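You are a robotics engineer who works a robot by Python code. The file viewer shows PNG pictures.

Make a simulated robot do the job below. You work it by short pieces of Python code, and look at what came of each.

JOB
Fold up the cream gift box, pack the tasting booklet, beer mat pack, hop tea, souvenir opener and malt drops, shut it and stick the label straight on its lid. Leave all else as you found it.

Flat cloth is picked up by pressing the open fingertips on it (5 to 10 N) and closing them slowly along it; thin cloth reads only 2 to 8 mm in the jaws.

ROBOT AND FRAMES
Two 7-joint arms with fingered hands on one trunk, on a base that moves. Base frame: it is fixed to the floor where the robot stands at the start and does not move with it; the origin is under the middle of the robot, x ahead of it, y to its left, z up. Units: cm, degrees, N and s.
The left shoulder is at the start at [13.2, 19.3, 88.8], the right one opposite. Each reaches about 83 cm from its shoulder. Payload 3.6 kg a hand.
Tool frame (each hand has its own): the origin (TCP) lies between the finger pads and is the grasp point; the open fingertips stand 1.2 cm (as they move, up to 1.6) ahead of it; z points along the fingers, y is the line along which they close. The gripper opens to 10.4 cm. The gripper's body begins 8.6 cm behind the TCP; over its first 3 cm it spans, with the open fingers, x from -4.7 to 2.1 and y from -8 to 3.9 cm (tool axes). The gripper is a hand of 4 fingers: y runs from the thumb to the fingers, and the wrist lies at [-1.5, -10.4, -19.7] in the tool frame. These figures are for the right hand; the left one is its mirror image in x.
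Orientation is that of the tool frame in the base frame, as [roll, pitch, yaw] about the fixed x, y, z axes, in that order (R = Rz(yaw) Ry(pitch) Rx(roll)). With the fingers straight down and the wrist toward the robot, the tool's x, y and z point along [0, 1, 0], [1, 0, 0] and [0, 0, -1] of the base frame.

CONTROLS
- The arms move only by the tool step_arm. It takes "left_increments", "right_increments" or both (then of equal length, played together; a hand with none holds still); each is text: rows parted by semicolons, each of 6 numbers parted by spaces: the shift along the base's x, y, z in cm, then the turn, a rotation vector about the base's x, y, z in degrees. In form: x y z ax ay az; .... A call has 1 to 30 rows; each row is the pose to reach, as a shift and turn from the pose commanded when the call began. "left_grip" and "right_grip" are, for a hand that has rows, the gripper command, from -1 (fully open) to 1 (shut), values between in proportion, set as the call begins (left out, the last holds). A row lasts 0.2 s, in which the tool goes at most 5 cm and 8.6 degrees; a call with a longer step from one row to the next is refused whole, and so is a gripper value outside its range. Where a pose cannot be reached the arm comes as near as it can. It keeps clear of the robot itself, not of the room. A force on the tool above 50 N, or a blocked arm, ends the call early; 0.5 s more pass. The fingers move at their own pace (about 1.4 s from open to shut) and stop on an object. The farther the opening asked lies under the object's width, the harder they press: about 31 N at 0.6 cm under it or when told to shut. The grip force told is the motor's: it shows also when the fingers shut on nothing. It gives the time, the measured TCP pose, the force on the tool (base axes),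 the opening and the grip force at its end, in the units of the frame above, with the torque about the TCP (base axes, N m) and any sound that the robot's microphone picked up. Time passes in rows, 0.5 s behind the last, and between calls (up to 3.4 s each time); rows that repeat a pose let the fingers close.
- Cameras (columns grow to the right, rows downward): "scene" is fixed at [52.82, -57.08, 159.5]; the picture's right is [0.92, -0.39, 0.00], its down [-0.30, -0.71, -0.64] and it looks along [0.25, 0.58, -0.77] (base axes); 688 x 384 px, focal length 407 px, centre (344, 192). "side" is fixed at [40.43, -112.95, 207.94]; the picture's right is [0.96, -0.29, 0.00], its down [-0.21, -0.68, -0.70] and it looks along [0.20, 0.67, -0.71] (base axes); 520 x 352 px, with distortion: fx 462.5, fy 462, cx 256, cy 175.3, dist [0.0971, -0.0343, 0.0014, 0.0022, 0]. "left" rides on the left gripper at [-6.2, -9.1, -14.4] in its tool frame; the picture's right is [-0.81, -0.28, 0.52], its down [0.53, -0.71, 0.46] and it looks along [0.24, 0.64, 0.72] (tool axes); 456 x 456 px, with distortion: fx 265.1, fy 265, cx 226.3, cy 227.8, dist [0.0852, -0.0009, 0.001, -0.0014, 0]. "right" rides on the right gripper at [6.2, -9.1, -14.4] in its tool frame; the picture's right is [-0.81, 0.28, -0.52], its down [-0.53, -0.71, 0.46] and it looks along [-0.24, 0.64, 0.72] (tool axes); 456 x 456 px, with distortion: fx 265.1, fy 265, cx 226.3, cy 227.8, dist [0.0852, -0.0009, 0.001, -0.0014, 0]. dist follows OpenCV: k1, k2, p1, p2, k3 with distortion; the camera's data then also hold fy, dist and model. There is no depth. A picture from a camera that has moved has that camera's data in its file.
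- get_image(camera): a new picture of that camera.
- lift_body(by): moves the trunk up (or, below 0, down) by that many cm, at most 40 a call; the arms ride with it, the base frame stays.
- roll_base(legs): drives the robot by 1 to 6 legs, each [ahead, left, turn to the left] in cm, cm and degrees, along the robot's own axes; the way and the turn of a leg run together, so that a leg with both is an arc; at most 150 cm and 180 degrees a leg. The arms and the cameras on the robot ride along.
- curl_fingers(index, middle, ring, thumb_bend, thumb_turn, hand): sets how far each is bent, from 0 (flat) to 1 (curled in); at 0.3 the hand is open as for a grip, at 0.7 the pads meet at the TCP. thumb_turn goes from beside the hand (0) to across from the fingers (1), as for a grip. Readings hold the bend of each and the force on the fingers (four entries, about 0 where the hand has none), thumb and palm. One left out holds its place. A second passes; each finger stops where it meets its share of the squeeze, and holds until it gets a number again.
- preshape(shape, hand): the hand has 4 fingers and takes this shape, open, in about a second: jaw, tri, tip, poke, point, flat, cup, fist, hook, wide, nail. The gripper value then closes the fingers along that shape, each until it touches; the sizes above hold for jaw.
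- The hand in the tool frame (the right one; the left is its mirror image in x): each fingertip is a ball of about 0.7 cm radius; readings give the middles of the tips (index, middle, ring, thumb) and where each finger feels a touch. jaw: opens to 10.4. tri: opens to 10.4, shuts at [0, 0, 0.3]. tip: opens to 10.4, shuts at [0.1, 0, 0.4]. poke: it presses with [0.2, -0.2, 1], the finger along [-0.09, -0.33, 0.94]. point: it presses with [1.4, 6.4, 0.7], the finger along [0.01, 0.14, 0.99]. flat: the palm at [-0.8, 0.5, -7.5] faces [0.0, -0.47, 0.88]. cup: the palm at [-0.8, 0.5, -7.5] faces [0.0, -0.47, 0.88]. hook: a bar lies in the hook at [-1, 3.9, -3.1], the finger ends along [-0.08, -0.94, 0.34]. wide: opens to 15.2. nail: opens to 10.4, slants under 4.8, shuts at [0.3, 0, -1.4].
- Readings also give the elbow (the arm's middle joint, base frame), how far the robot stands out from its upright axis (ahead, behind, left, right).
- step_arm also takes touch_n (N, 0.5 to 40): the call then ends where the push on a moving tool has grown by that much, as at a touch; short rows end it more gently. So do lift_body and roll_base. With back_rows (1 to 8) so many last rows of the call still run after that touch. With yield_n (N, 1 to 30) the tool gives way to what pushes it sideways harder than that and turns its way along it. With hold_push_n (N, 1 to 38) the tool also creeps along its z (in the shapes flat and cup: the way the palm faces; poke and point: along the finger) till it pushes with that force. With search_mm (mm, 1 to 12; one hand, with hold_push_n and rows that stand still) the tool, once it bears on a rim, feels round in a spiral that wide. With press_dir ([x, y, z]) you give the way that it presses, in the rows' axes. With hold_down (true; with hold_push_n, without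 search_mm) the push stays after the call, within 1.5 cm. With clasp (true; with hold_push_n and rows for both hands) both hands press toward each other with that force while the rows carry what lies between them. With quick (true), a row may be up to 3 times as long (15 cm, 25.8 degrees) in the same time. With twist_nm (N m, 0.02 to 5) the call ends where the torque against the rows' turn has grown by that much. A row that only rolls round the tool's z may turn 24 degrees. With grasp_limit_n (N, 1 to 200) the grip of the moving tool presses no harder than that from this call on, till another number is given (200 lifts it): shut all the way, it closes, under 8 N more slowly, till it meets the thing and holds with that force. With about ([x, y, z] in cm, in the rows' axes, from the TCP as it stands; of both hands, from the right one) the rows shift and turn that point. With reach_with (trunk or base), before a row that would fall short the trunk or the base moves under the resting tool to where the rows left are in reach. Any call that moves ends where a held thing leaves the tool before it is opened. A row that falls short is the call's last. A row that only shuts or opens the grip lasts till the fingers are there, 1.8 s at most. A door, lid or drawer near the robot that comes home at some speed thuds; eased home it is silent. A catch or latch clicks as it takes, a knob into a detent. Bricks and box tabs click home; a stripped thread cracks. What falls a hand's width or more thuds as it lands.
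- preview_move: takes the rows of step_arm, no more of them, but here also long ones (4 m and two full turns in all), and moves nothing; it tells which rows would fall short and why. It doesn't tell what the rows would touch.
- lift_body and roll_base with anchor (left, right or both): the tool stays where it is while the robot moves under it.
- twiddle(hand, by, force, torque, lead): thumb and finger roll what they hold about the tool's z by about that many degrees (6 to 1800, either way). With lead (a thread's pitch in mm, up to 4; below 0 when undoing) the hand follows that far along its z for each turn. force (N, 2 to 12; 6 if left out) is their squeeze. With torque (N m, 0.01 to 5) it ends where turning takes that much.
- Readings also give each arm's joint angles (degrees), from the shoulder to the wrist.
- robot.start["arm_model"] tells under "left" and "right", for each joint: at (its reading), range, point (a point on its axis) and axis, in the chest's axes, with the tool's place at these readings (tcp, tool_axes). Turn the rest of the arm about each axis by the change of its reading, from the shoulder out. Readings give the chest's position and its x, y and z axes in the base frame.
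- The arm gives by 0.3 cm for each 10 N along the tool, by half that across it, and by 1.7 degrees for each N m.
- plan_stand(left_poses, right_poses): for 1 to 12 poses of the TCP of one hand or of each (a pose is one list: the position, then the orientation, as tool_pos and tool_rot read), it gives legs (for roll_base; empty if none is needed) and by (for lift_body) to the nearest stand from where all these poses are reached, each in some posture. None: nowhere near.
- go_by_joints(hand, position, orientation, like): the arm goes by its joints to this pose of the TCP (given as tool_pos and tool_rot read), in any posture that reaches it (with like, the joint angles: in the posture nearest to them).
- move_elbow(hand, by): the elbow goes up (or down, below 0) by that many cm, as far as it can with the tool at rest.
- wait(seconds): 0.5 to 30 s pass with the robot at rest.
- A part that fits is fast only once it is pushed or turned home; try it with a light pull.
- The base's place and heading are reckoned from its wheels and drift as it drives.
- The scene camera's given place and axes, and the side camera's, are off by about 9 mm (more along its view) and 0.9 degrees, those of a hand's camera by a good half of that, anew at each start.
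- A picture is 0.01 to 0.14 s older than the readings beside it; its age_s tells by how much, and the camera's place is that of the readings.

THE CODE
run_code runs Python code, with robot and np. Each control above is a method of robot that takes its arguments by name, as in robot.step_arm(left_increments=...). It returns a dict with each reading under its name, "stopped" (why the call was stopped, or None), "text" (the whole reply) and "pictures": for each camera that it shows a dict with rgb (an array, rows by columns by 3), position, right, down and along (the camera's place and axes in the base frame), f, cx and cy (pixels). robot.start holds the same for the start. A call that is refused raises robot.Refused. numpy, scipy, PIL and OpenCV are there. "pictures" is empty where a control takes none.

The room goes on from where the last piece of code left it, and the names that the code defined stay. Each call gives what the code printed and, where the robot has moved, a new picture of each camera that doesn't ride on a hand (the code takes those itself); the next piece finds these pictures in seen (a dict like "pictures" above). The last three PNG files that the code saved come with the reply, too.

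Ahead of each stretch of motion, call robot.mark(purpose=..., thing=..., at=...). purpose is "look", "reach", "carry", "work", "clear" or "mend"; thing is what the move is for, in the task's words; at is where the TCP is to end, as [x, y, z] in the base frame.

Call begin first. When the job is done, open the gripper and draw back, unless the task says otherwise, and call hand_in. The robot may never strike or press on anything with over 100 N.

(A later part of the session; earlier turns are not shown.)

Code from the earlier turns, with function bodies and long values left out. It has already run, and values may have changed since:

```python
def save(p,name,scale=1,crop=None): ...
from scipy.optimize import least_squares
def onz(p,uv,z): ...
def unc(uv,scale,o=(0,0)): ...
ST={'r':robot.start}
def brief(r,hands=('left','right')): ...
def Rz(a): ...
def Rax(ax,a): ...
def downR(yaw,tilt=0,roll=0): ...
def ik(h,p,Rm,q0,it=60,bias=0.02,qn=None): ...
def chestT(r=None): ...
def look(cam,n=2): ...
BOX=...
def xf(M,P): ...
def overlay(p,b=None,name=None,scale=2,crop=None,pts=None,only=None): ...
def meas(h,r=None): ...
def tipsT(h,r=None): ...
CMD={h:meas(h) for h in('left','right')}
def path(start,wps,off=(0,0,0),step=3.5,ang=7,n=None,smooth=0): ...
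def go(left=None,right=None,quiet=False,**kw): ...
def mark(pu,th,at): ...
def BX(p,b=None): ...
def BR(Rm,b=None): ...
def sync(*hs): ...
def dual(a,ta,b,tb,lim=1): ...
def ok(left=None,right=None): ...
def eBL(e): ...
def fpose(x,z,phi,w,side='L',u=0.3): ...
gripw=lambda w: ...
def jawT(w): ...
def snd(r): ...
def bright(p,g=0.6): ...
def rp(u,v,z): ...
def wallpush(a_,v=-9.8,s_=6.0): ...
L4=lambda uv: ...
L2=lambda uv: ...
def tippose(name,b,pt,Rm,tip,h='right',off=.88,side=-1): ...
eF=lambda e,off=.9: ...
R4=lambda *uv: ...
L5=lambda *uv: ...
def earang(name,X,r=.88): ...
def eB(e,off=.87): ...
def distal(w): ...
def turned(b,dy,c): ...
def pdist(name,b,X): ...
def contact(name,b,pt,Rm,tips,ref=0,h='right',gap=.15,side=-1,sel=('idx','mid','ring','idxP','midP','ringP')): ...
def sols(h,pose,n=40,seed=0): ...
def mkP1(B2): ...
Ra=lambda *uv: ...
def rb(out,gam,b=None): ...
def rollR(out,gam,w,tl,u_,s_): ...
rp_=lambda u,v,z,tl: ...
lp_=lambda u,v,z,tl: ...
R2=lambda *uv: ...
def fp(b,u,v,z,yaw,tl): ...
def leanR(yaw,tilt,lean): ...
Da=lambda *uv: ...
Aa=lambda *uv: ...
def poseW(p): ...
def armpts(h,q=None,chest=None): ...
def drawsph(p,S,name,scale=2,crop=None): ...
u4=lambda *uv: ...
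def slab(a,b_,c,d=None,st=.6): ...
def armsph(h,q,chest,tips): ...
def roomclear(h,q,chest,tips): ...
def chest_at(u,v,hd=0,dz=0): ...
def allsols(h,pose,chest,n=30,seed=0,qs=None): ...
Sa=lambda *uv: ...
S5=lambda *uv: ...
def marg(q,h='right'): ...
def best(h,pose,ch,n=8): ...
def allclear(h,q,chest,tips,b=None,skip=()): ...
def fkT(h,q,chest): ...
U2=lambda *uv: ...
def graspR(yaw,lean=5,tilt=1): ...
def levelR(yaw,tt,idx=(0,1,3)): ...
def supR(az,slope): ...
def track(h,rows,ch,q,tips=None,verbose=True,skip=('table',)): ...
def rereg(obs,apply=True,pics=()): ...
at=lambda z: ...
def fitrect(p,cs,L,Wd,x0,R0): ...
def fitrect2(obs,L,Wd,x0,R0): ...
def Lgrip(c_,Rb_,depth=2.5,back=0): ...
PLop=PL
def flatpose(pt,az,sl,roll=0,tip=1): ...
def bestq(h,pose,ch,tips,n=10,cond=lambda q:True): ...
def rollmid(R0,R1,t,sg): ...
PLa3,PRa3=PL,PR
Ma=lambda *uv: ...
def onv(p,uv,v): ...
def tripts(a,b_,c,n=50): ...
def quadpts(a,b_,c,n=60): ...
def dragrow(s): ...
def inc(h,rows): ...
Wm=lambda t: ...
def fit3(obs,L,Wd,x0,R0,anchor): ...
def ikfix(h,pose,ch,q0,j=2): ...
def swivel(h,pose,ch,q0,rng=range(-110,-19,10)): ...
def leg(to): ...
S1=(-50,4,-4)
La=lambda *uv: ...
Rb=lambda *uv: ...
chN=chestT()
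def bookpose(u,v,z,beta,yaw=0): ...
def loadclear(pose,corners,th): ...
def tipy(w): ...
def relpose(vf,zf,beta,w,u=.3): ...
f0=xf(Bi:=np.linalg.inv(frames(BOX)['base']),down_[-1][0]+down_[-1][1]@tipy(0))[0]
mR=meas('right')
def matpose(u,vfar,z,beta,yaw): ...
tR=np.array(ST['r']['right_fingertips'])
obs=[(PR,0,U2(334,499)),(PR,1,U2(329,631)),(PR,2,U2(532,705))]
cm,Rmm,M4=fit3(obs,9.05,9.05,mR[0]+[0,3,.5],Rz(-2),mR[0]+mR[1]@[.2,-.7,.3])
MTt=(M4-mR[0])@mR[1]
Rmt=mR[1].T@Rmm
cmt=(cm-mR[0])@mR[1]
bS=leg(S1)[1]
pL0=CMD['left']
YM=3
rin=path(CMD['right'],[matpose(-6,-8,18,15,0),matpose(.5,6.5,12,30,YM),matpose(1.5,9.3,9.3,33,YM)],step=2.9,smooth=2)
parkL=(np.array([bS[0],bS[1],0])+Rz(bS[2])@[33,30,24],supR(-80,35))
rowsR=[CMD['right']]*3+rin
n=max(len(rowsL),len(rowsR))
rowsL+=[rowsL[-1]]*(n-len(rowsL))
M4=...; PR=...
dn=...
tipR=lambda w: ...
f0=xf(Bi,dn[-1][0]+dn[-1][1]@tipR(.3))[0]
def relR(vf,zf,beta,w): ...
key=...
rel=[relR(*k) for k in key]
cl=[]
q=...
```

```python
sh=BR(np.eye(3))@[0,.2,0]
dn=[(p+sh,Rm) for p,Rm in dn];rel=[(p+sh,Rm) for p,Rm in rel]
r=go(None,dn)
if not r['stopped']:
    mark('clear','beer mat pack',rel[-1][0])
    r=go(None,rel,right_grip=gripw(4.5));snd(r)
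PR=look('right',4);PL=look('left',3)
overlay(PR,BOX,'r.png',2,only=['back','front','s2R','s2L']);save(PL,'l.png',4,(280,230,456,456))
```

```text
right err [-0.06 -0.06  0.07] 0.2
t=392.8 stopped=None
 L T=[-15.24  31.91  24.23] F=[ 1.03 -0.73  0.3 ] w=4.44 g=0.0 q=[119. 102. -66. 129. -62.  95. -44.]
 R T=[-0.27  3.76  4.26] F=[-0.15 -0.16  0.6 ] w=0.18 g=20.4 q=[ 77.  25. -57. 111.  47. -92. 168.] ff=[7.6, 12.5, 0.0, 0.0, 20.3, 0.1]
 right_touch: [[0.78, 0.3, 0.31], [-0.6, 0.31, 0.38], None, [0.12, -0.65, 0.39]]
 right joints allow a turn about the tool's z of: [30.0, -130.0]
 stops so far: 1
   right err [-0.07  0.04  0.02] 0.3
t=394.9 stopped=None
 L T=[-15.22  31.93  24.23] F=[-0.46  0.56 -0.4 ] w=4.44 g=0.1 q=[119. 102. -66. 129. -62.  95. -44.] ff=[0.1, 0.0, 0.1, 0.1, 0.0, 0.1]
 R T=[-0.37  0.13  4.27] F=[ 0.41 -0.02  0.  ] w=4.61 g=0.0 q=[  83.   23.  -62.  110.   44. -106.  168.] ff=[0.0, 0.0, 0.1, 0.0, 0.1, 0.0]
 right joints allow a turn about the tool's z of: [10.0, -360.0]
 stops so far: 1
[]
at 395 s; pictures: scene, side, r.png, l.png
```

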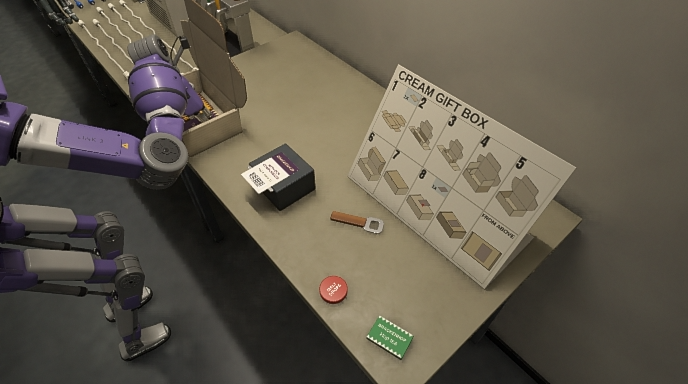

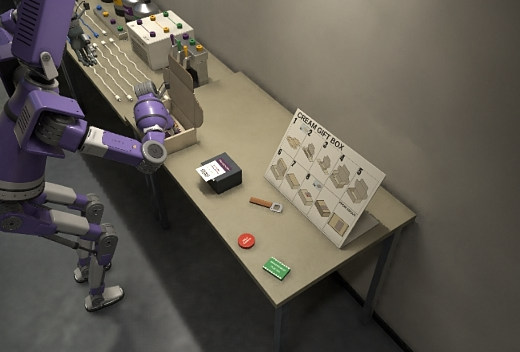

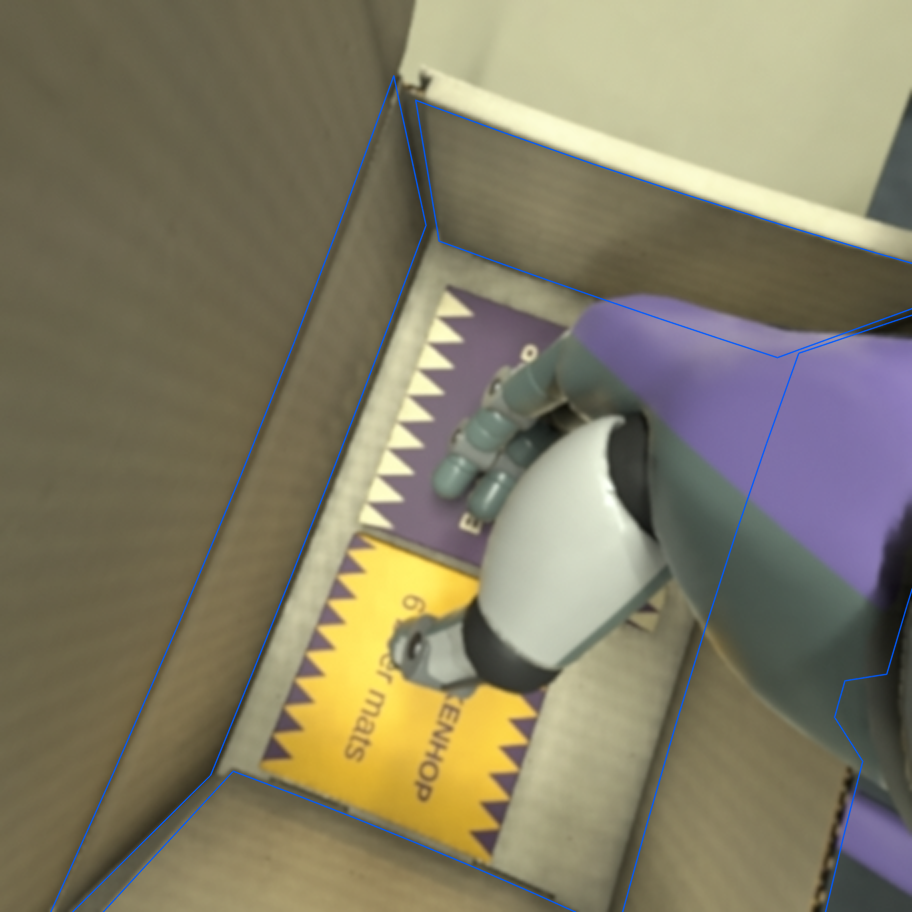

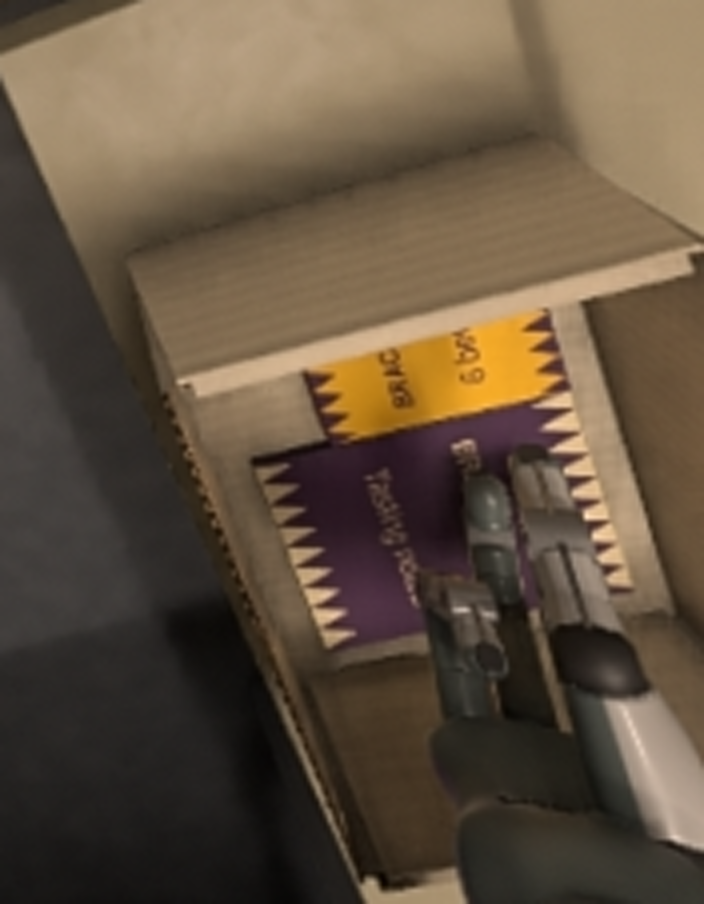

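```python
print('mats',[xf(Bi,onz(PR,U2(*a),.85))[0].round(1).tolist() for a in((356,534),(260,765),(490,865))])
save(PRa3,'a.png',5,(0,0,200,230));save(PLop,'b.png',6,(170,0,330,120))
print('tea top/bottom');
for z in(.8,1.0,1.2):print(z,[onz(PRa3,U2(*a),z).round(2).tolist() for a in((86,412),(224,383),(118,249))])
print([onz(PRa3,U2(*a),-.25).round(2).tolist() for a in((86,430),(219,401))])
```

```text
mats [[6.1, 1.3, 0.9], [6.4, 10.4, 0.9], [-2.8, 10.6, 0.9]]
tea top/bottom
0.8 [[-6.34, -85.74, 0.8], [-1.58, -84.2, 0.8], [-3.74, -76.98, 0.8]]
1.0 [[-6.39, -85.9, 1.0], [-1.68, -84.38, 1.0], [-3.82, -77.25, 1.0]]
1.2 [[-6.44, -86.06, 1.2], [-1.79, -84.56, 1.2], [-3.9, -77.51, 1.2]]
[[-6.21, -85.68, -0.25], [-1.51, -84.28, -0.25]]
at 395 s; pictures: a.png, b.png
```

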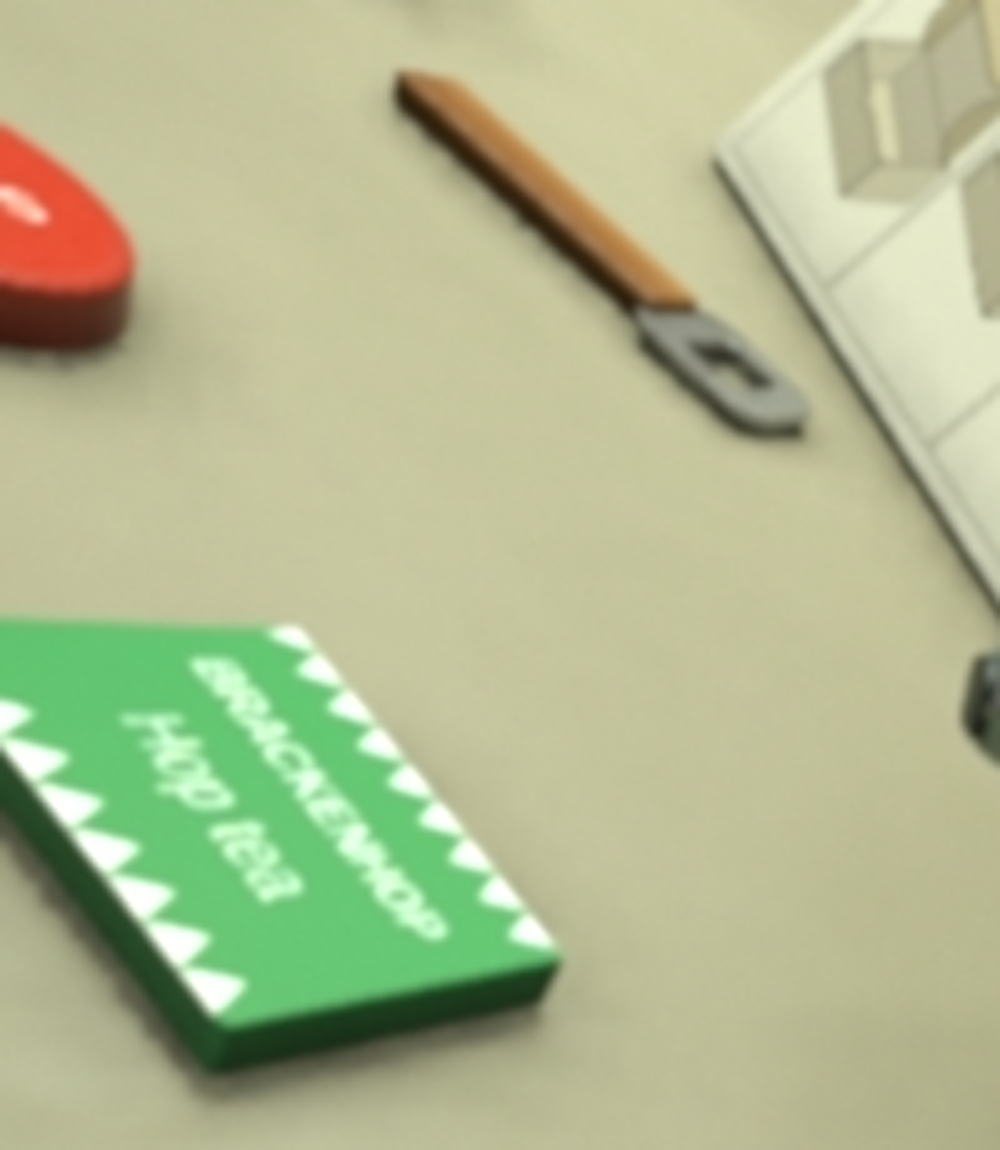

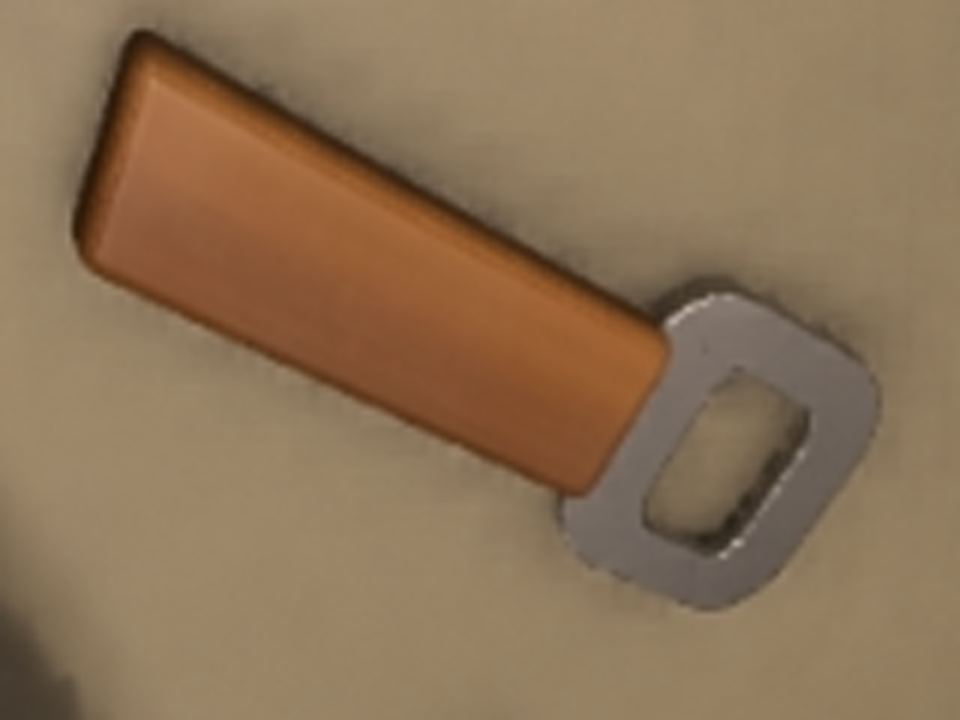

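```python
TEA=np.array([-5.05,-81.35,0]);yT=17.3
P_={'tea':((TEA+[0,0,1],downR(yT)),[20,69,-35,45,95,-77,-81]),'boxR':((BX([-1.5,-5.7,1.6]),BR(downR(90))),[60,5,-50,110,40,-95,-40]),'boxM':((BX([.3,-1,1.6]),BR(downR(90))),[60,5,-50,110,40,-95,-40]),'boxMh':((BX([-1,-1,12]),BR(downR(90))),[60,5,-50,110,40,-95,-40])}
for base in[(-40,-14,10),(-42,-17,8),(-43,-18,10),(-42,-16,12)]:
    ch=chest_at(*base);print(base)
    for k,(p,q0) in P_.items():print('   ',k,swivel('right',p,ch,q0,range(-120,61,12)))
```

```text
(-40, -14, 10)
    tea (34, array([  2.,  62.,  60.,  44.,  88., -81., -77.]))
    boxR (18, array([ 123.,   35., -120.,  126.,   56.,  -31.,   28.]))
    boxM (27, array([ 124.,   25., -120.,  117.,   61.,  -28.,   29.]))
    boxMh (19, array([ 144.,   25., -120.,  125.,   81.,  -27.,   26.]))
(-42, -17, 8)
    tea (13, array([ 117.,  103., -120.,   58.,  151.,  -51.,  -83.]))
    boxR (27, array([ 124.,   26., -120.,  117.,   64.,  -28.,   24.]))
    boxM (36, array([ 115.,   21., -108.,  108.,   70.,  -36.,   14.]))
    boxMh (29, array([ 133.,   21., -108.,  115.,   85.,  -37.,   17.]))
(-43, -18, 10)
    tea (16, array([ 119.,  106., -120.,   60.,  148.,  -50.,  -81.]))
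    boxR (28, array([ 114.,   31., -108.,  116.,   66.,  -37.,   15.]))
    boxM (38, array([ 115.,   22., -108.,  106.,   72.,  -36.,   13.]))
    boxMh (31, array([ 133.,   22., -108.,  113.,   86.,  -37.,   16.]))
(-42, -16, 12)
    tea (40, array([ -8.,  61.,  60.,  51.,  96., -75., -72.]))
    boxR (22, array([ 123.,   33., -120.,  122.,   60.,  -30.,   26.]))
    boxM (32, array([ 115.,   28., -108.,  112.,   67.,  -37.,   17.]))
    boxMh (24, array([ 143.,   24., -120.,  120.,   86.,  -27.,   22.]))
at 395 s; pictures: none, as the robot has not moved
```

```python
S2=(-43,-18,8);lg,bn=leg(S2);print(lg,bn)
def moved(pose,frm,to):
    """pose fixed to the robot at stand frm, seen when the robot is at stand to"""
    Rd=Rz(to[2]-frm[2]);return np.array([to[0],to[1],0])+Rd@(pose[0]-[frm[0],frm[1],0]),Rd@pose[1]
hvT=(TEA+[0,1.5,11],downR(yT,0));pre=moved(hvT,S2,bn);print(pre[0])
sync();p0,R0=CMD['right']
rows=path(CMD['right'],[(p0+[-.2,0,2.5],None),(p0+[-2,-2,11],None),(np.array([-7,-16,20]),downR(-75,-20)),(np.array([-16,-42,19]),downR(-35,-5)),pre],step=4.6,ang=8.4,smooth=2)
print(len(rows));q=np.array(ST['r']['right_joint angles']);tt=np.array(ST['r']['right_fingertips'])
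for i,p in enumerate(rows):
    q,e=ik('right',chN[1].T@(p[0]-chN[0]),chN[1].T@p[1],q)
    if i%2==0 or e>.2 or i==len(rows)-1:print(i,p[0].round(0),q.round(0),round(e,1),allclear('right',q,chN,tt)[:1])
print(ok(None,rows))
qL=np.array(ST['r']['left_joint angles'])
for t in np.linspace(0,1,5):
    ch=chest_at(*(bn*(1-t)+np.array(S2)*t));print(allclear('left',qL,ch,jawT(4.5))[:1],allclear('right',q,ch,tt)[:1])
ch2=chest_at(*S2)
rr=path(hvT,[(TEA+[0,0,1],downR(yT)),(TEA+[0,2,10],downR(yT+5)),(np.array([-8,-40,15]),downR(55)),(BX([-2,-7,12]),BR(downR(90))),(BX([-1.5,-5.7,1.6]),BR(downR(90)))],step=8,ang=15)
track('right',rr,ch2,q,tt,True)
```

```text
[6.9, -22.5, 12.1] [-50.48   4.28  -4.08]
[-26.32 -64.14  11.  ]
19
0 [-1. -1.  8.] [  86.   23.  -59.  114.   49. -112.  169.] 0.0 [(4.0, 's1R', 'midP')]
2 [-3. -4. 15.] [  98.   30.  -60.  119.   65. -115.  172.] 0.0 [(5.9, 's1R', 'midP')]
4 [ -5. -10.  18.] [ 111.   39.  -67.  118.   80. -115.  157.] 0.0 [(7.6, 'outR', 'mid')]
6 [ -7. -17.  20.] [ 124.   48.  -78.  118.   87. -115.  138.] 0.0 [(9.3, 'tuck', 'cam')]
8 [-10. -25.  20.] [ 124.   65.  -77.  128.   80. -111.  115.] 0.0 [(12.0, 'label', 'mid')]
10 [-13. -33.  19.] [ 123.   85.  -76.  132.   74. -101.   88.] 0.0 [(10.9, 'label', 'idx')]
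12 [-16. -41.  19.] [121. 103. -78. 130.  71. -83.  59.] 0.0 [(11.6, 'label', 'idx')]
14 [-19. -49.  16.] [121. 115. -83. 119.  80. -65.  25.] 0.0 [(14.5, 'label', 'idx')]
16 [-23. -57.  14.] [123. 118. -91. 101.  98. -58. -15.] 0.0 [(14.6, 'table', 'idx')]
18 [-26. -64.  11.] [131. 112. -99.  73. 116. -66. -55.] 0.0 [(14.5, 'table', 'mid')]
True
[(24.4, 'table2', 'idx')] [(14.7, 'table', 'mid')]
[(22.8, 'outL', 'mid')] [(11.8, 'table', 'mid')]
[(19.9, 'outL', 'mid')] [(11.0, 'table', 'idx')]
[(17.5, 'outL', 'idx')] [(10.9, 'table', 'th')]
[(15.6, 'outL', 'idx')] [(10.9, 'table', 'th')]
   0 [ -5.  -81.    3.2] [ 137.  109. -120.   64.  126.  -56.  -68.]  [(16.7, 'board', 'midP'), (32.1, 'label', 'upper')]
   1 [ -5.  -80.1   6.5] [ 134.  110. -111.   67.  122.  -62.  -66.]  [(18.2, 'board', 'midP'), (32.3, 'label', 'upper')]
   2 [ -5.4 -75.   10.5] [ 130.  116. -100.   83.  117.  -65.  -58.]  [(20.5, 'board', 'midP'), (29.2, 'disp', 'idxP')]
   3 [ -6.  -67.2  11.5] [127. 120. -98. 101. 114. -63. -50.]  [(21.5, 'board', 'midP'), (21.6, 'disp', 'idx')]
   4 [ -6.5 -59.4  12.5] [126. 122. -96. 116. 111. -61. -42.]  [(14.1, 'disp', 'idx'), (16.1, 'label', 'idx')]
   5 [ -7.1 -51.6  13.5] [124. 120. -94. 129. 107. -59. -33.]  [(7.9, 'disp', 'idx'), (9.3, 'label', 'idx')]
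   6 [ -7.7 -43.8  14.5] [123. 114. -92. 140. 103. -57. -21.]  [(6.1, 'label', 'idx'), (6.4, 'disp', 'mid')]
   7 [ -7.6 -36.   14.6] [125. 100. -94. 144.  97. -55.  -9.] IK 0.7 [(6.1, 'label', 'mid'), (6.4, 'disp', 'mid')]
   8 [ -7.  -28.1  13.9] [126.  81. -97. 144.  88. -52.   4.] IK 0.6 [(5.8, 'label', 'th'), (6.7, 'disp', 'th')]
   9 [ -6.3 -20.3  13.2] [125.  62. -98. 141.  79. -50.  15.]  [(6.4, 'outR', 'idx'), (6.4, 's1R', 'idx')]
   10 [ -5.6 -12.5  12.5] [123.  44. -98. 131.  79. -48.  16.]  [(4.0, 's1R', 'mid'), (4.0, 's2R', 'mid')]
   11 [-5.  -6.9  9.4] [120.  32. -99. 121.  78. -46.  12.]  [(1.3, 's1R', 'th'), (1.3, 's2R', 'th')]
   12 [-4.6 -5.9  1.6] [ 111.   29. -105.  114.   67.  -40.   12.]  [(0.5, 'base', 'mid'), (1.5, 's1R', 'thP')]
at 395 s; pictures: scene, side
```

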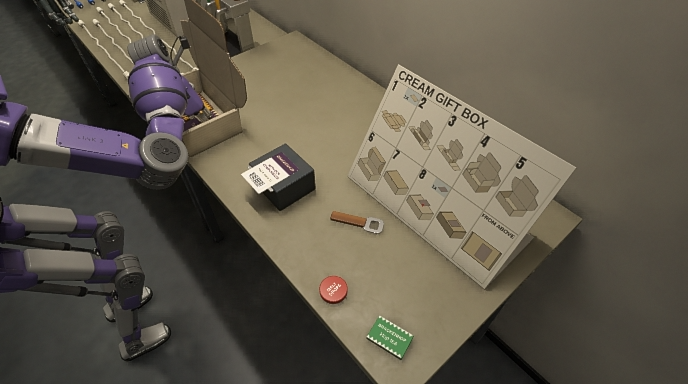

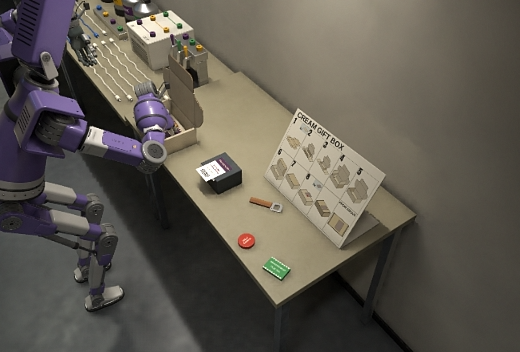

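```python
mark('reach','hop tea',TEA+[0,0,1])
r=go(None,rows,right_grip=gripw(7))
if not r['stopped']:
    r=robot.roll_base(legs=[lg]);brief(r)
PR=look('right',4);PL=look('left',3)
Tc=np.array([[-6.34,-85.74,.8],[-1.58,-84.2,.8],[-3.74,-76.98,.8],[-8.5,-78.52,.8]])
overlay(PR,BOX,'r.png',2,pts=Tc,only=[]);overlay(PL,BOX,'l.png',2,only=['front','outL','outR','back','lid'])
```

```text
right err [-0.11 -0.05 -0.15] 0.7
t=399.1 stopped=None
 L T=[-15.21  31.9   24.24] F=[0.79 0.18 0.1 ] w=4.44 g=0.0 q=[121. 102. -67. 129. -62.  95. -44.] ff=[0.1, 0.1, 0.0, 0.1, 0.0, 0.0]
 R T=[-26.42 -64.19  10.85] F=[-0.5  -0.27 -0.6 ] w=6.85 g=0.1 q=[ 136.  112. -101.   72.  114.  -68.  -55.] ff=[0.0, 0.1, 0.1, 0.0, 0.0, 0.0]
 right joints allow a turn about the tool's z of: [210.0, -50.0]
 stops so far: 1
t=402.0 stopped=None
 L T=[-14.02  15.83  24.2 ] F=[-0.62 -0.33 -0.6 ] w=4.44 g=0.0 q=[121. 102. -67. 129. -62.  95. -44.] ff=[0.1, 0.1, 0.0, 0.1, 0.1, 0.0]
 R T=[ -4.92 -80.45  10.84] F=[ 0.31 -1.04 -0.1 ] w=6.85 g=0.1 q=[ 136.  112. -101.   72.  113.  -68.  -55.] ff=[0.1, 0.0, 0.0, 0.0, 0.0, 0.0]
 stops so far: 1
at 402 s; pictures: scene, side, r.png, l.png
```

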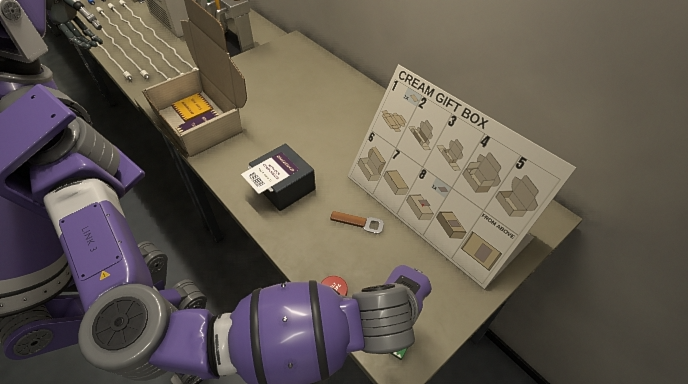

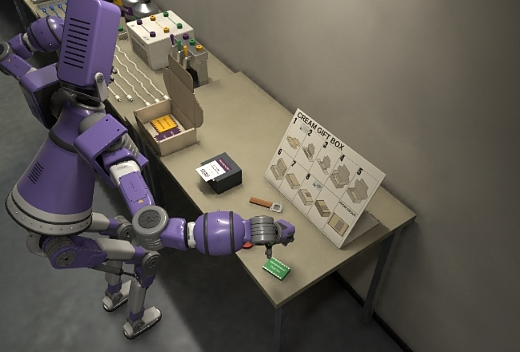

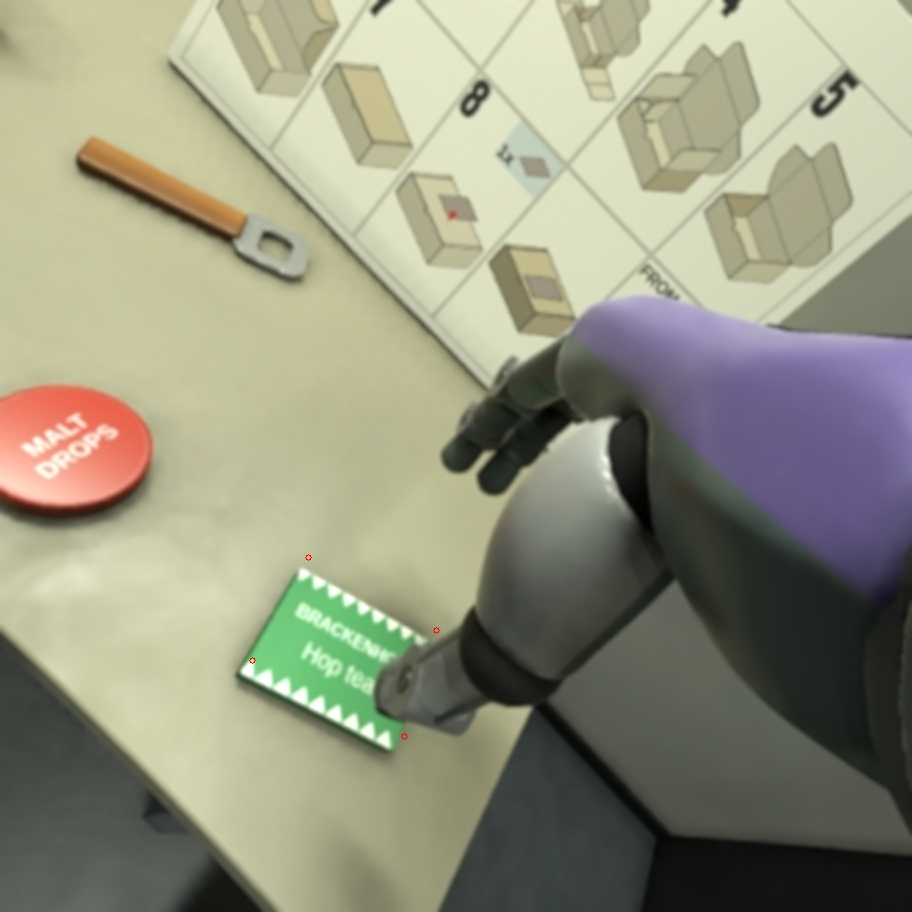

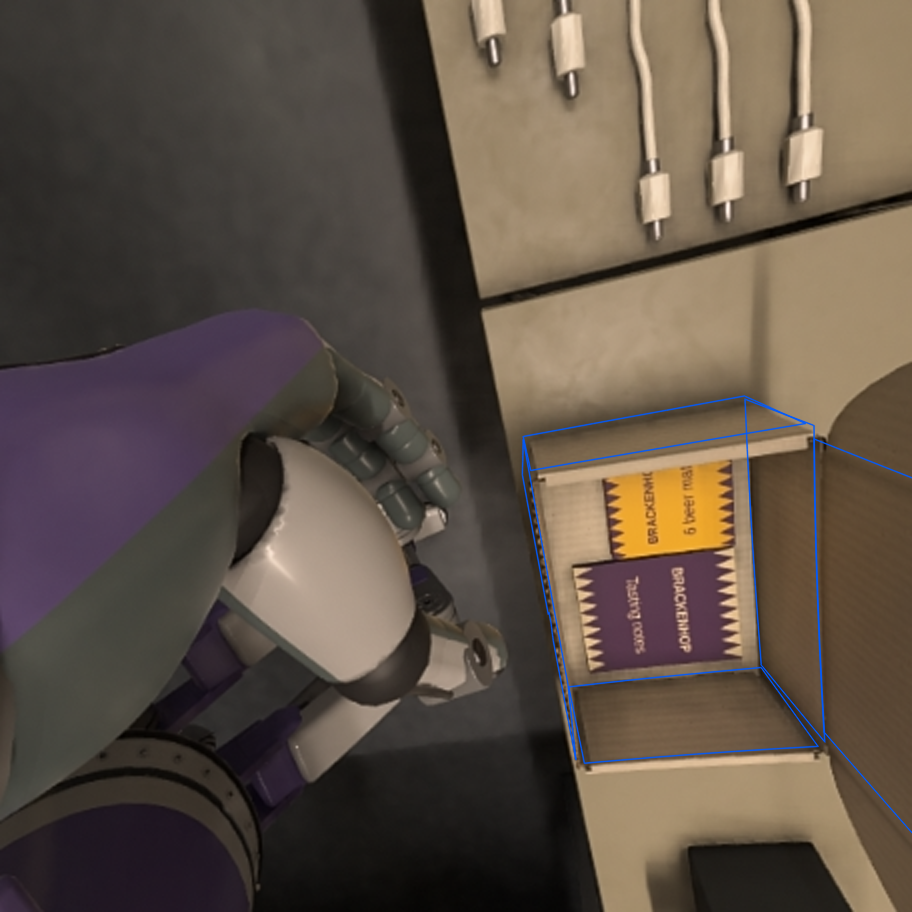

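```python
BKc=[BX([6.4,-9.3,.58]),BX([6.4,1.0,.58]),BX([-5.9,-9.25,.58]),BX([-5.9,1.05,.58])]
obs=[(PL,U2(742,657),BKc[0]),(PL,U2(734,549),BKc[1]),(PL,U2(589,672),BKc[2]),(PL,U2(574,568),BKc[3]),(PR,U2(302,566),Tc[2]),(PR,U2(239,671),Tc[3]),(PR,U2(393,749),Tc[0])]
rereg(obs,True,(PL,PR));sync();chN=chestT();print(leg(S2)[1])
tq=np.array([onz(PR,U2(*a),.8) for a in((302,566),(239,671),(393,749))]);TEA=np.r_[((tq[0]+tq[2])/2)[:2],0];e=tq[1]-tq[2];yT=np.degrees(np.arctan2(e[1],e[0]))-90;print(tq,TEA,yT,np.linalg.norm(e),np.linalg.norm(tq[0]-tq[1]))
tp=np.array([onz(PR,U2(*a),1.2) for a in((60,385),(115,398),(151,445),(125,490),(60,509),(5,495),(10,393))])
s=least_squares(lambda x:np.linalg.norm(tp[:,:2]-x[:2],axis=1)-x[2],[-7,-67,3]);print('tin',s.x,s.fun.round(2));TIN=np.r_[s.x[:2],0]
Ob=lambda *uv:np.array(unc(uv,6,(170,0)))
op=[onz(PLop,Ob(*a),z) for a,z in(((140,30),.15),((72,258),.15),((668,335),.3),((585,497),.3),((880,385),.3),((725,610),.3))];print(np.array(op).round(2))
print([onz(PR,U2(*a),z).round(2).tolist() for a,z in(((93,137),.4),((77,160),.15),((250,214),.45),((238,238),.3),((309,250),.3),((298,280),.1))])
```

```text
drift [-0.18 -0.06 -0.52] about [ -4. -37.   0.] res [-0.6 -4.6 -0.4 -5.6  0.8 -5.   0.1 -4.9 -0.5  0.1  1.3  0.4  1.7  0.9]
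[-42.74 -18.7    8.33]
[[ -3.69 -77.01   0.8 ]
 [ -8.55 -78.42   0.8 ]
 [ -6.39 -85.57   0.8 ]] [ -5.04 -81.29   0.  ] 16.75875800520788 7.4636602588075975 5.055365062961705
tin [ -7.11 -66.86   2.86] [-0.   -0.   -0.01  0.    0.04 -0.05  0.02]
[[  5.68 -51.42   0.15]
 [  3.65 -52.79   0.15]
 [ 10.23 -58.31   0.3 ]
 [  8.4  -59.77   0.3 ]
 [ 12.88 -61.05   0.3 ]
 [  9.82 -63.17   0.3 ]]
[[5.89, -51.2, 0.4], [4.14, -52.32, 0.15], [10.69, -58.02, 0.45], [8.59, -59.29, 0.3], [12.56, -61.54, 0.3], [10.01, -63.11, 0.1]]
at 402 s; pictures: none, as the robot has not moved
```

```python
RT_=downR(yT,0)
rows=path(CMD['right'],[(TEA+[0,0,4],RT_),(TEA+[0,0,1.7],RT_)],step=2.6)
r=go(None,rows,quiet=True)
r=go(None,path(CMD['right'],[(TEA+[0,0,.3],RT_)],step=.3),touch_n=2.5);print(tipsT('right').round(2))
if r['stopped'] and tipsT('right')[1,2]<.8:
    r=go(None,[CMD['right']]*2,right_grip=1,grasp_limit_n=10);print(tipsT('right').round(2),r['right_fingertips'])
PR=look('right',4);overlay(PR,BOX,'r.png',2,pts=tq,only=[])
```

```text
right err [ 0.07 -0.2   0.12] 0.3
   right err [ 0.01 -0.06  0.62] 0.3
t=404.9 stopped=stopped in row 5 (right hand): the force on the tool changed by as much as was asked; the commanded pose now lies on the row's line, as far along as the tool got
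 L T=[-14.34  15.83  24.19] F=[-0.41  0.02  0.  ] w=4.44 g=0.1 q=[121. 102. -67. 129. -62.  95. -44.] ff=[0.0, 0.0, 0.0, 0.1, 0.0, 0.0]
 R T=[ -5.04 -81.35   0.92] F=[0.12 0.07 1.6 ] w=6.92 g=0.1 q=[ 142.  110. -124.   65.  124.  -55.  -68.] ff=[0.2, 1.6, 0.0, 0.0, 0.0, 0.1]
 right_touch: [None, [-1.02, 4.16, 1.21], None, None]
 right joints allow a turn about the tool's z of: [30.0, -20.0]
 stops so far: 1
 stopped in row 5 (right hand): the force on the tool changed by as much as was asked; the commanded pose now lies on the row's line, as far along as the tool got
[[ -1.28 -79.18   0.5 ]
 [ -0.76 -81.06   0.57]
 [ -5.05 -83.94   6.41]
 [ -9.22 -82.62   0.62]]
   right err [-0.04  0.01 -0.03] 0.1
t=406.6 stopped=None
 L T=[-14.33  15.82  24.19] F=[-0.26  0.18 -0.2 ] w=4.44 g=0.1 q=[121. 102. -67. 129. -62.  95. -44.] ff=[0.1, 0.0, 0.0, 0.0, 0.1, 0.1]
 R T=[ -5.07 -81.34   0.89] F=[-0.78  0.54  2.2 ] w=4.51 g=9.7 q=[ 142.  110. -124.   65.  124.  -55.  -68.] ff=[5.0, 4.0, 0.0, 0.0, 8.8, 0.0]
 left_mean force: [-0.04, 0.12, -0.1]
 right_mean force: [0.44, 0.06, 1.36]
 right_touch: [[0.92, 2.52, 0.42], [-0.91, 2.42, 0.41], None, [-0.02, -2.65, 0.27]]
 right joints allow a turn about the tool's z of: [30.0, -20.0]
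 stops so far: 1
[[ -2.62 -79.81   0.53]
 [ -2.08 -81.33   0.46]
 [ -4.96 -83.91   6.79]
 [ -8.03 -82.2    0.55]] [[0.76, 2.79, 0.36], [-0.85, 2.87, 0.43], [-2.53, -0.63, -5.89], [0.03, -3.08, 0.34]]
at 407 s; pictures: scene, side, r.png
```

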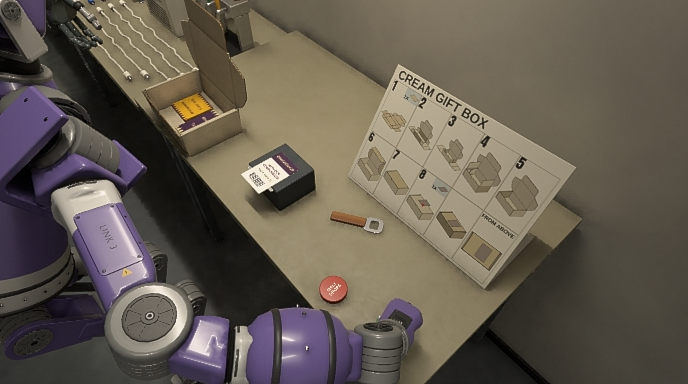

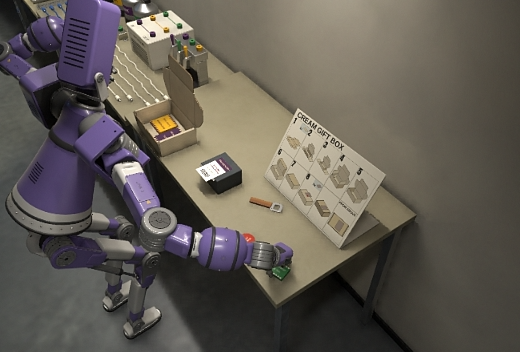

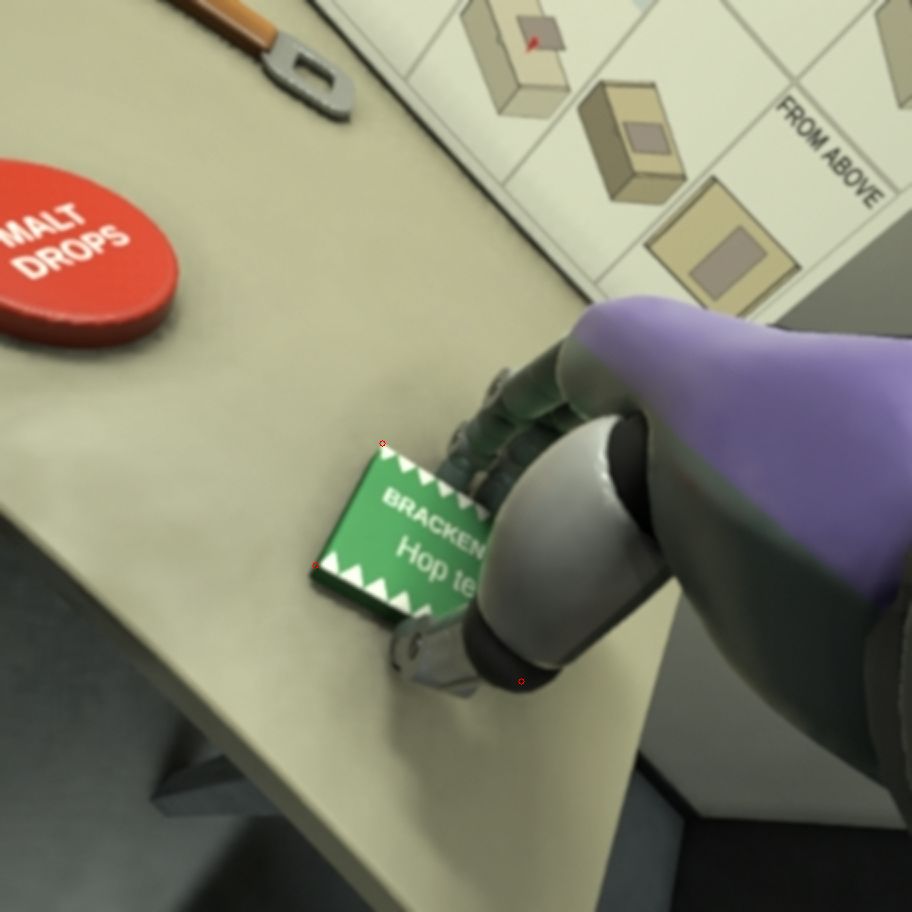

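```python
pg=meas('right');TEt=(np.vstack([tq,tq[0]+tq[2]-tq[1]])-pg[0])@pg[1]
place=(BX([.3,-5.7,1.14+.58+.05]),BR(downR(90)))
mark('carry','hop tea',place[0])
p0,R0=CMD['right']
r=go(None,[(p0+[0,0,z],R0) for z in(.4,1.2,2.4,4)])
PR=look('right',3);m=meas('right');overlay(PR,BOX,'r.png',2,pts=m[0]+TEt@m[1].T,only=[])
rows=path(CMD['right'],[(TEA+[1,5,10],downR(yT+6)),(np.array([1,-55,14]),downR(45)),(np.array([0,-35,14.5]),downR(62)),(np.array([-3,-18,14]),downR(80)),(BX([.2,-5.5,12]),place[1]),(place[0]+[0,0,7.5],place[1])],step=4,smooth=2)
print(len(rows));tt=np.array(ST['r']['right_fingertips']);q=np.array(ST['r']['right_joint angles']);cl=[]
for i,p in enumerate(rows+path(rows[-1],[place],step=3)):
    q,e=ik('right',chN[1].T@(p[0]-chN[0]),chN[1].T@p[1],q);cl.append((allclear('right',q,chN,tt)[0],round(e,1),int(q[3])))
print(cl[6:],q.round(0));print(ok(None,rows))
```

```text
right err [-0.15  0.05 -0.07] 0.2
t=407.9 stopped=None
 L T=[-14.32  15.82  24.19] F=[ 0.09 -0.76  0.  ] w=4.44 g=0.1 q=[121. 102. -67. 129. -62.  95. -44.] ff=[0.0, 0.1, 0.0, 0.0, 0.0, 0.1]
 R T=[ -5.19 -81.3    4.85] F=[ 0.11  0.38 -0.4 ] w=4.41 g=9.8 q=[ 137.  112. -113.   69.  120.  -59.  -62.] ff=[4.7, 4.1, 0.0, 0.1, 8.8, 0.0]
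 right_touch: [[0.79, 2.42, 0.4], [-0.96, 2.4, 0.39], None, [-0.11, -2.67, 0.32]]
 right joints allow a turn about the tool's z of: [40.0, -30.0]
 stops so far: 1
21
[((12.4, 'disp', 'idx'), np.float64(0.0), 111), ((9.4, 'disp', 'idx'), np.float64(0.0), 115), ((6.9, 'disp', 'idx'), np.float64(0.0), 119), ((6.0, 'disp', 'mid'), np.float64(0.0), 124), ((5.8, 'label', 'mid'), np.float64(0.0), 127), ((5.9, 'label', 'mid'), np.float64(0.0), 130), ((5.9, 'label', 'th'), np.float64(0.0), 132), ((5.9, 'label', 'th'), np.float64(0.0), 133), ((5.0, 'flapR', 'midP'), np.float64(0.0), 133), ((4.2, 'flapR', 'ringP'), np.float64(0.0), 132), ((4.1, 'flapR', 'palm'), np.float64(0.0), 130), ((4.3, 'flapR', 'palm'), np.float64(0.0), 127), ((4.1, 'outR', 'th'), np.float64(0.0), 123), ((2.5, 's1R', 'th'), np.float64(0.0), 118), ((2.0, 's1R', 'th'), np.float64(0.0), 114), ((1.7, 's1R', 'th'), np.float64(0.0), 114), ((1.6, 's1R', 'thP'), np.float64(0.0), 112), ((0.6, 'base', 'mid'), np.float64(0.0), 111)] [ 114.   27. -104.  111.   73.  -39.    8.]
True
at 408 s; pictures: scene, side, r.png
```

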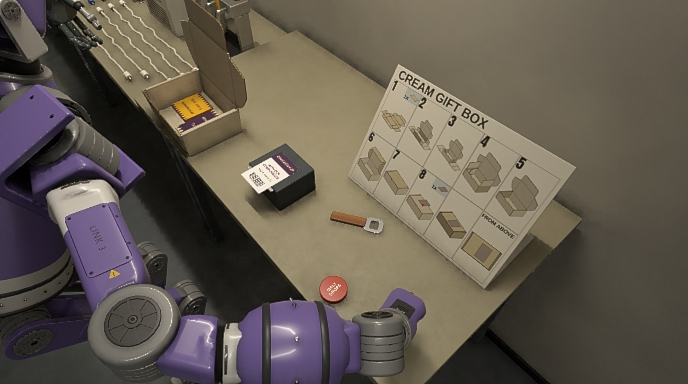

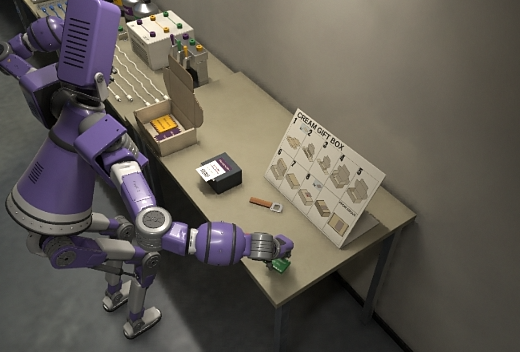

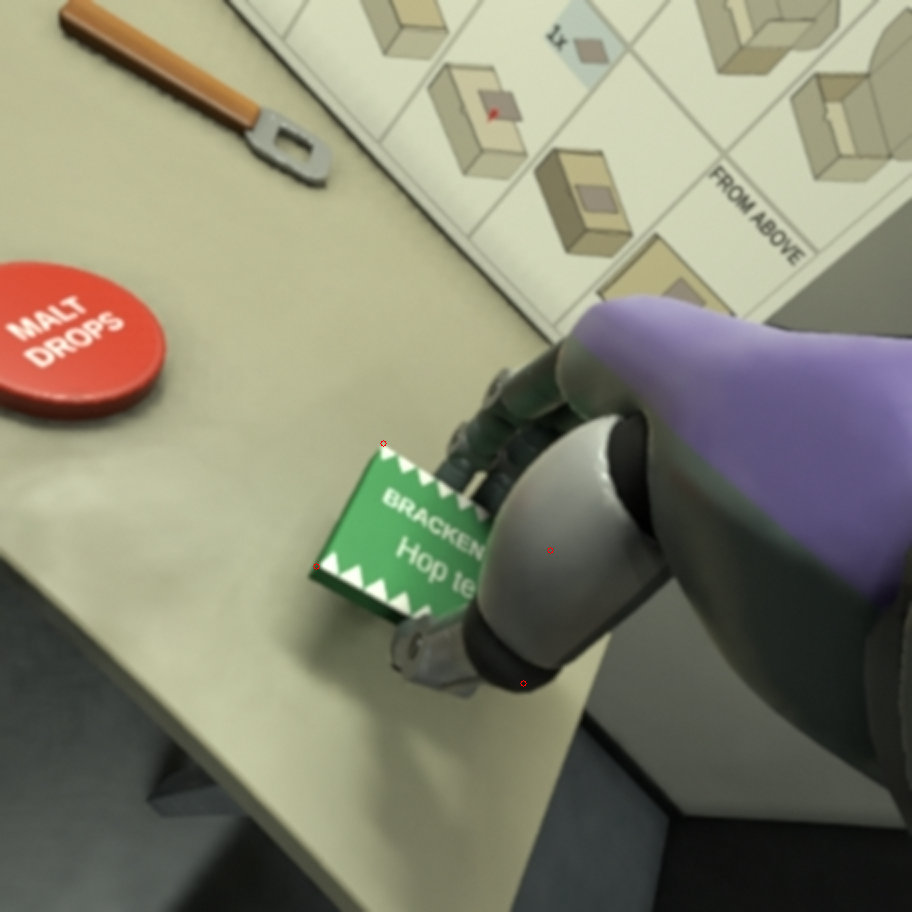

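```python
rows=path(CMD['right'],[(TEA+[1,5,10],downR(yT+6)),(np.array([1,-55,14]),downR(45)),(np.array([0,-35,14.5]),downR(62)),(np.array([-3,-18,14]),downR(80)),(BX([.3,-5.5,11]),place[1])],step=4,smooth=2)
r=go(None,rows)
PR=look('right',4);m=meas('right');overlay(PR,BOX,'r.png',2,pts=np.vstack([BKc,m[0]+TEt@m[1].T]),only=['back','front','s2R','s2L'])
```

```text
right err [-0.28  0.36  0.22] 0.2
t=412.5 stopped=None
 L T=[-14.32  15.77  24.19] F=[-0.56 -0.15 -0.2 ] w=4.44 g=0.1 q=[122. 102. -68. 129. -62.  95. -44.] ff=[0.0, 0.0, 0.0, 0.0, 0.1, 0.1]
 R T=[-3.05 -5.4  11.22] F=[ 0.81  0.28 -1.1 ] w=4.44 g=10.2 q=[124.  28. -99. 115.  85. -46.   9.] ff=[4.7, 4.0, 0.0, 0.0, 8.7, 0.0]
 right_touch: [[0.85, 2.45, 0.49], [-0.9, 2.43, 0.41], None, [0.02, -2.58, 0.35]]
 right joints allow a turn about the tool's z of: [170.0, -180.0]
 stops so far: 1
at 413 s; pictures: scene, side, r.png
```

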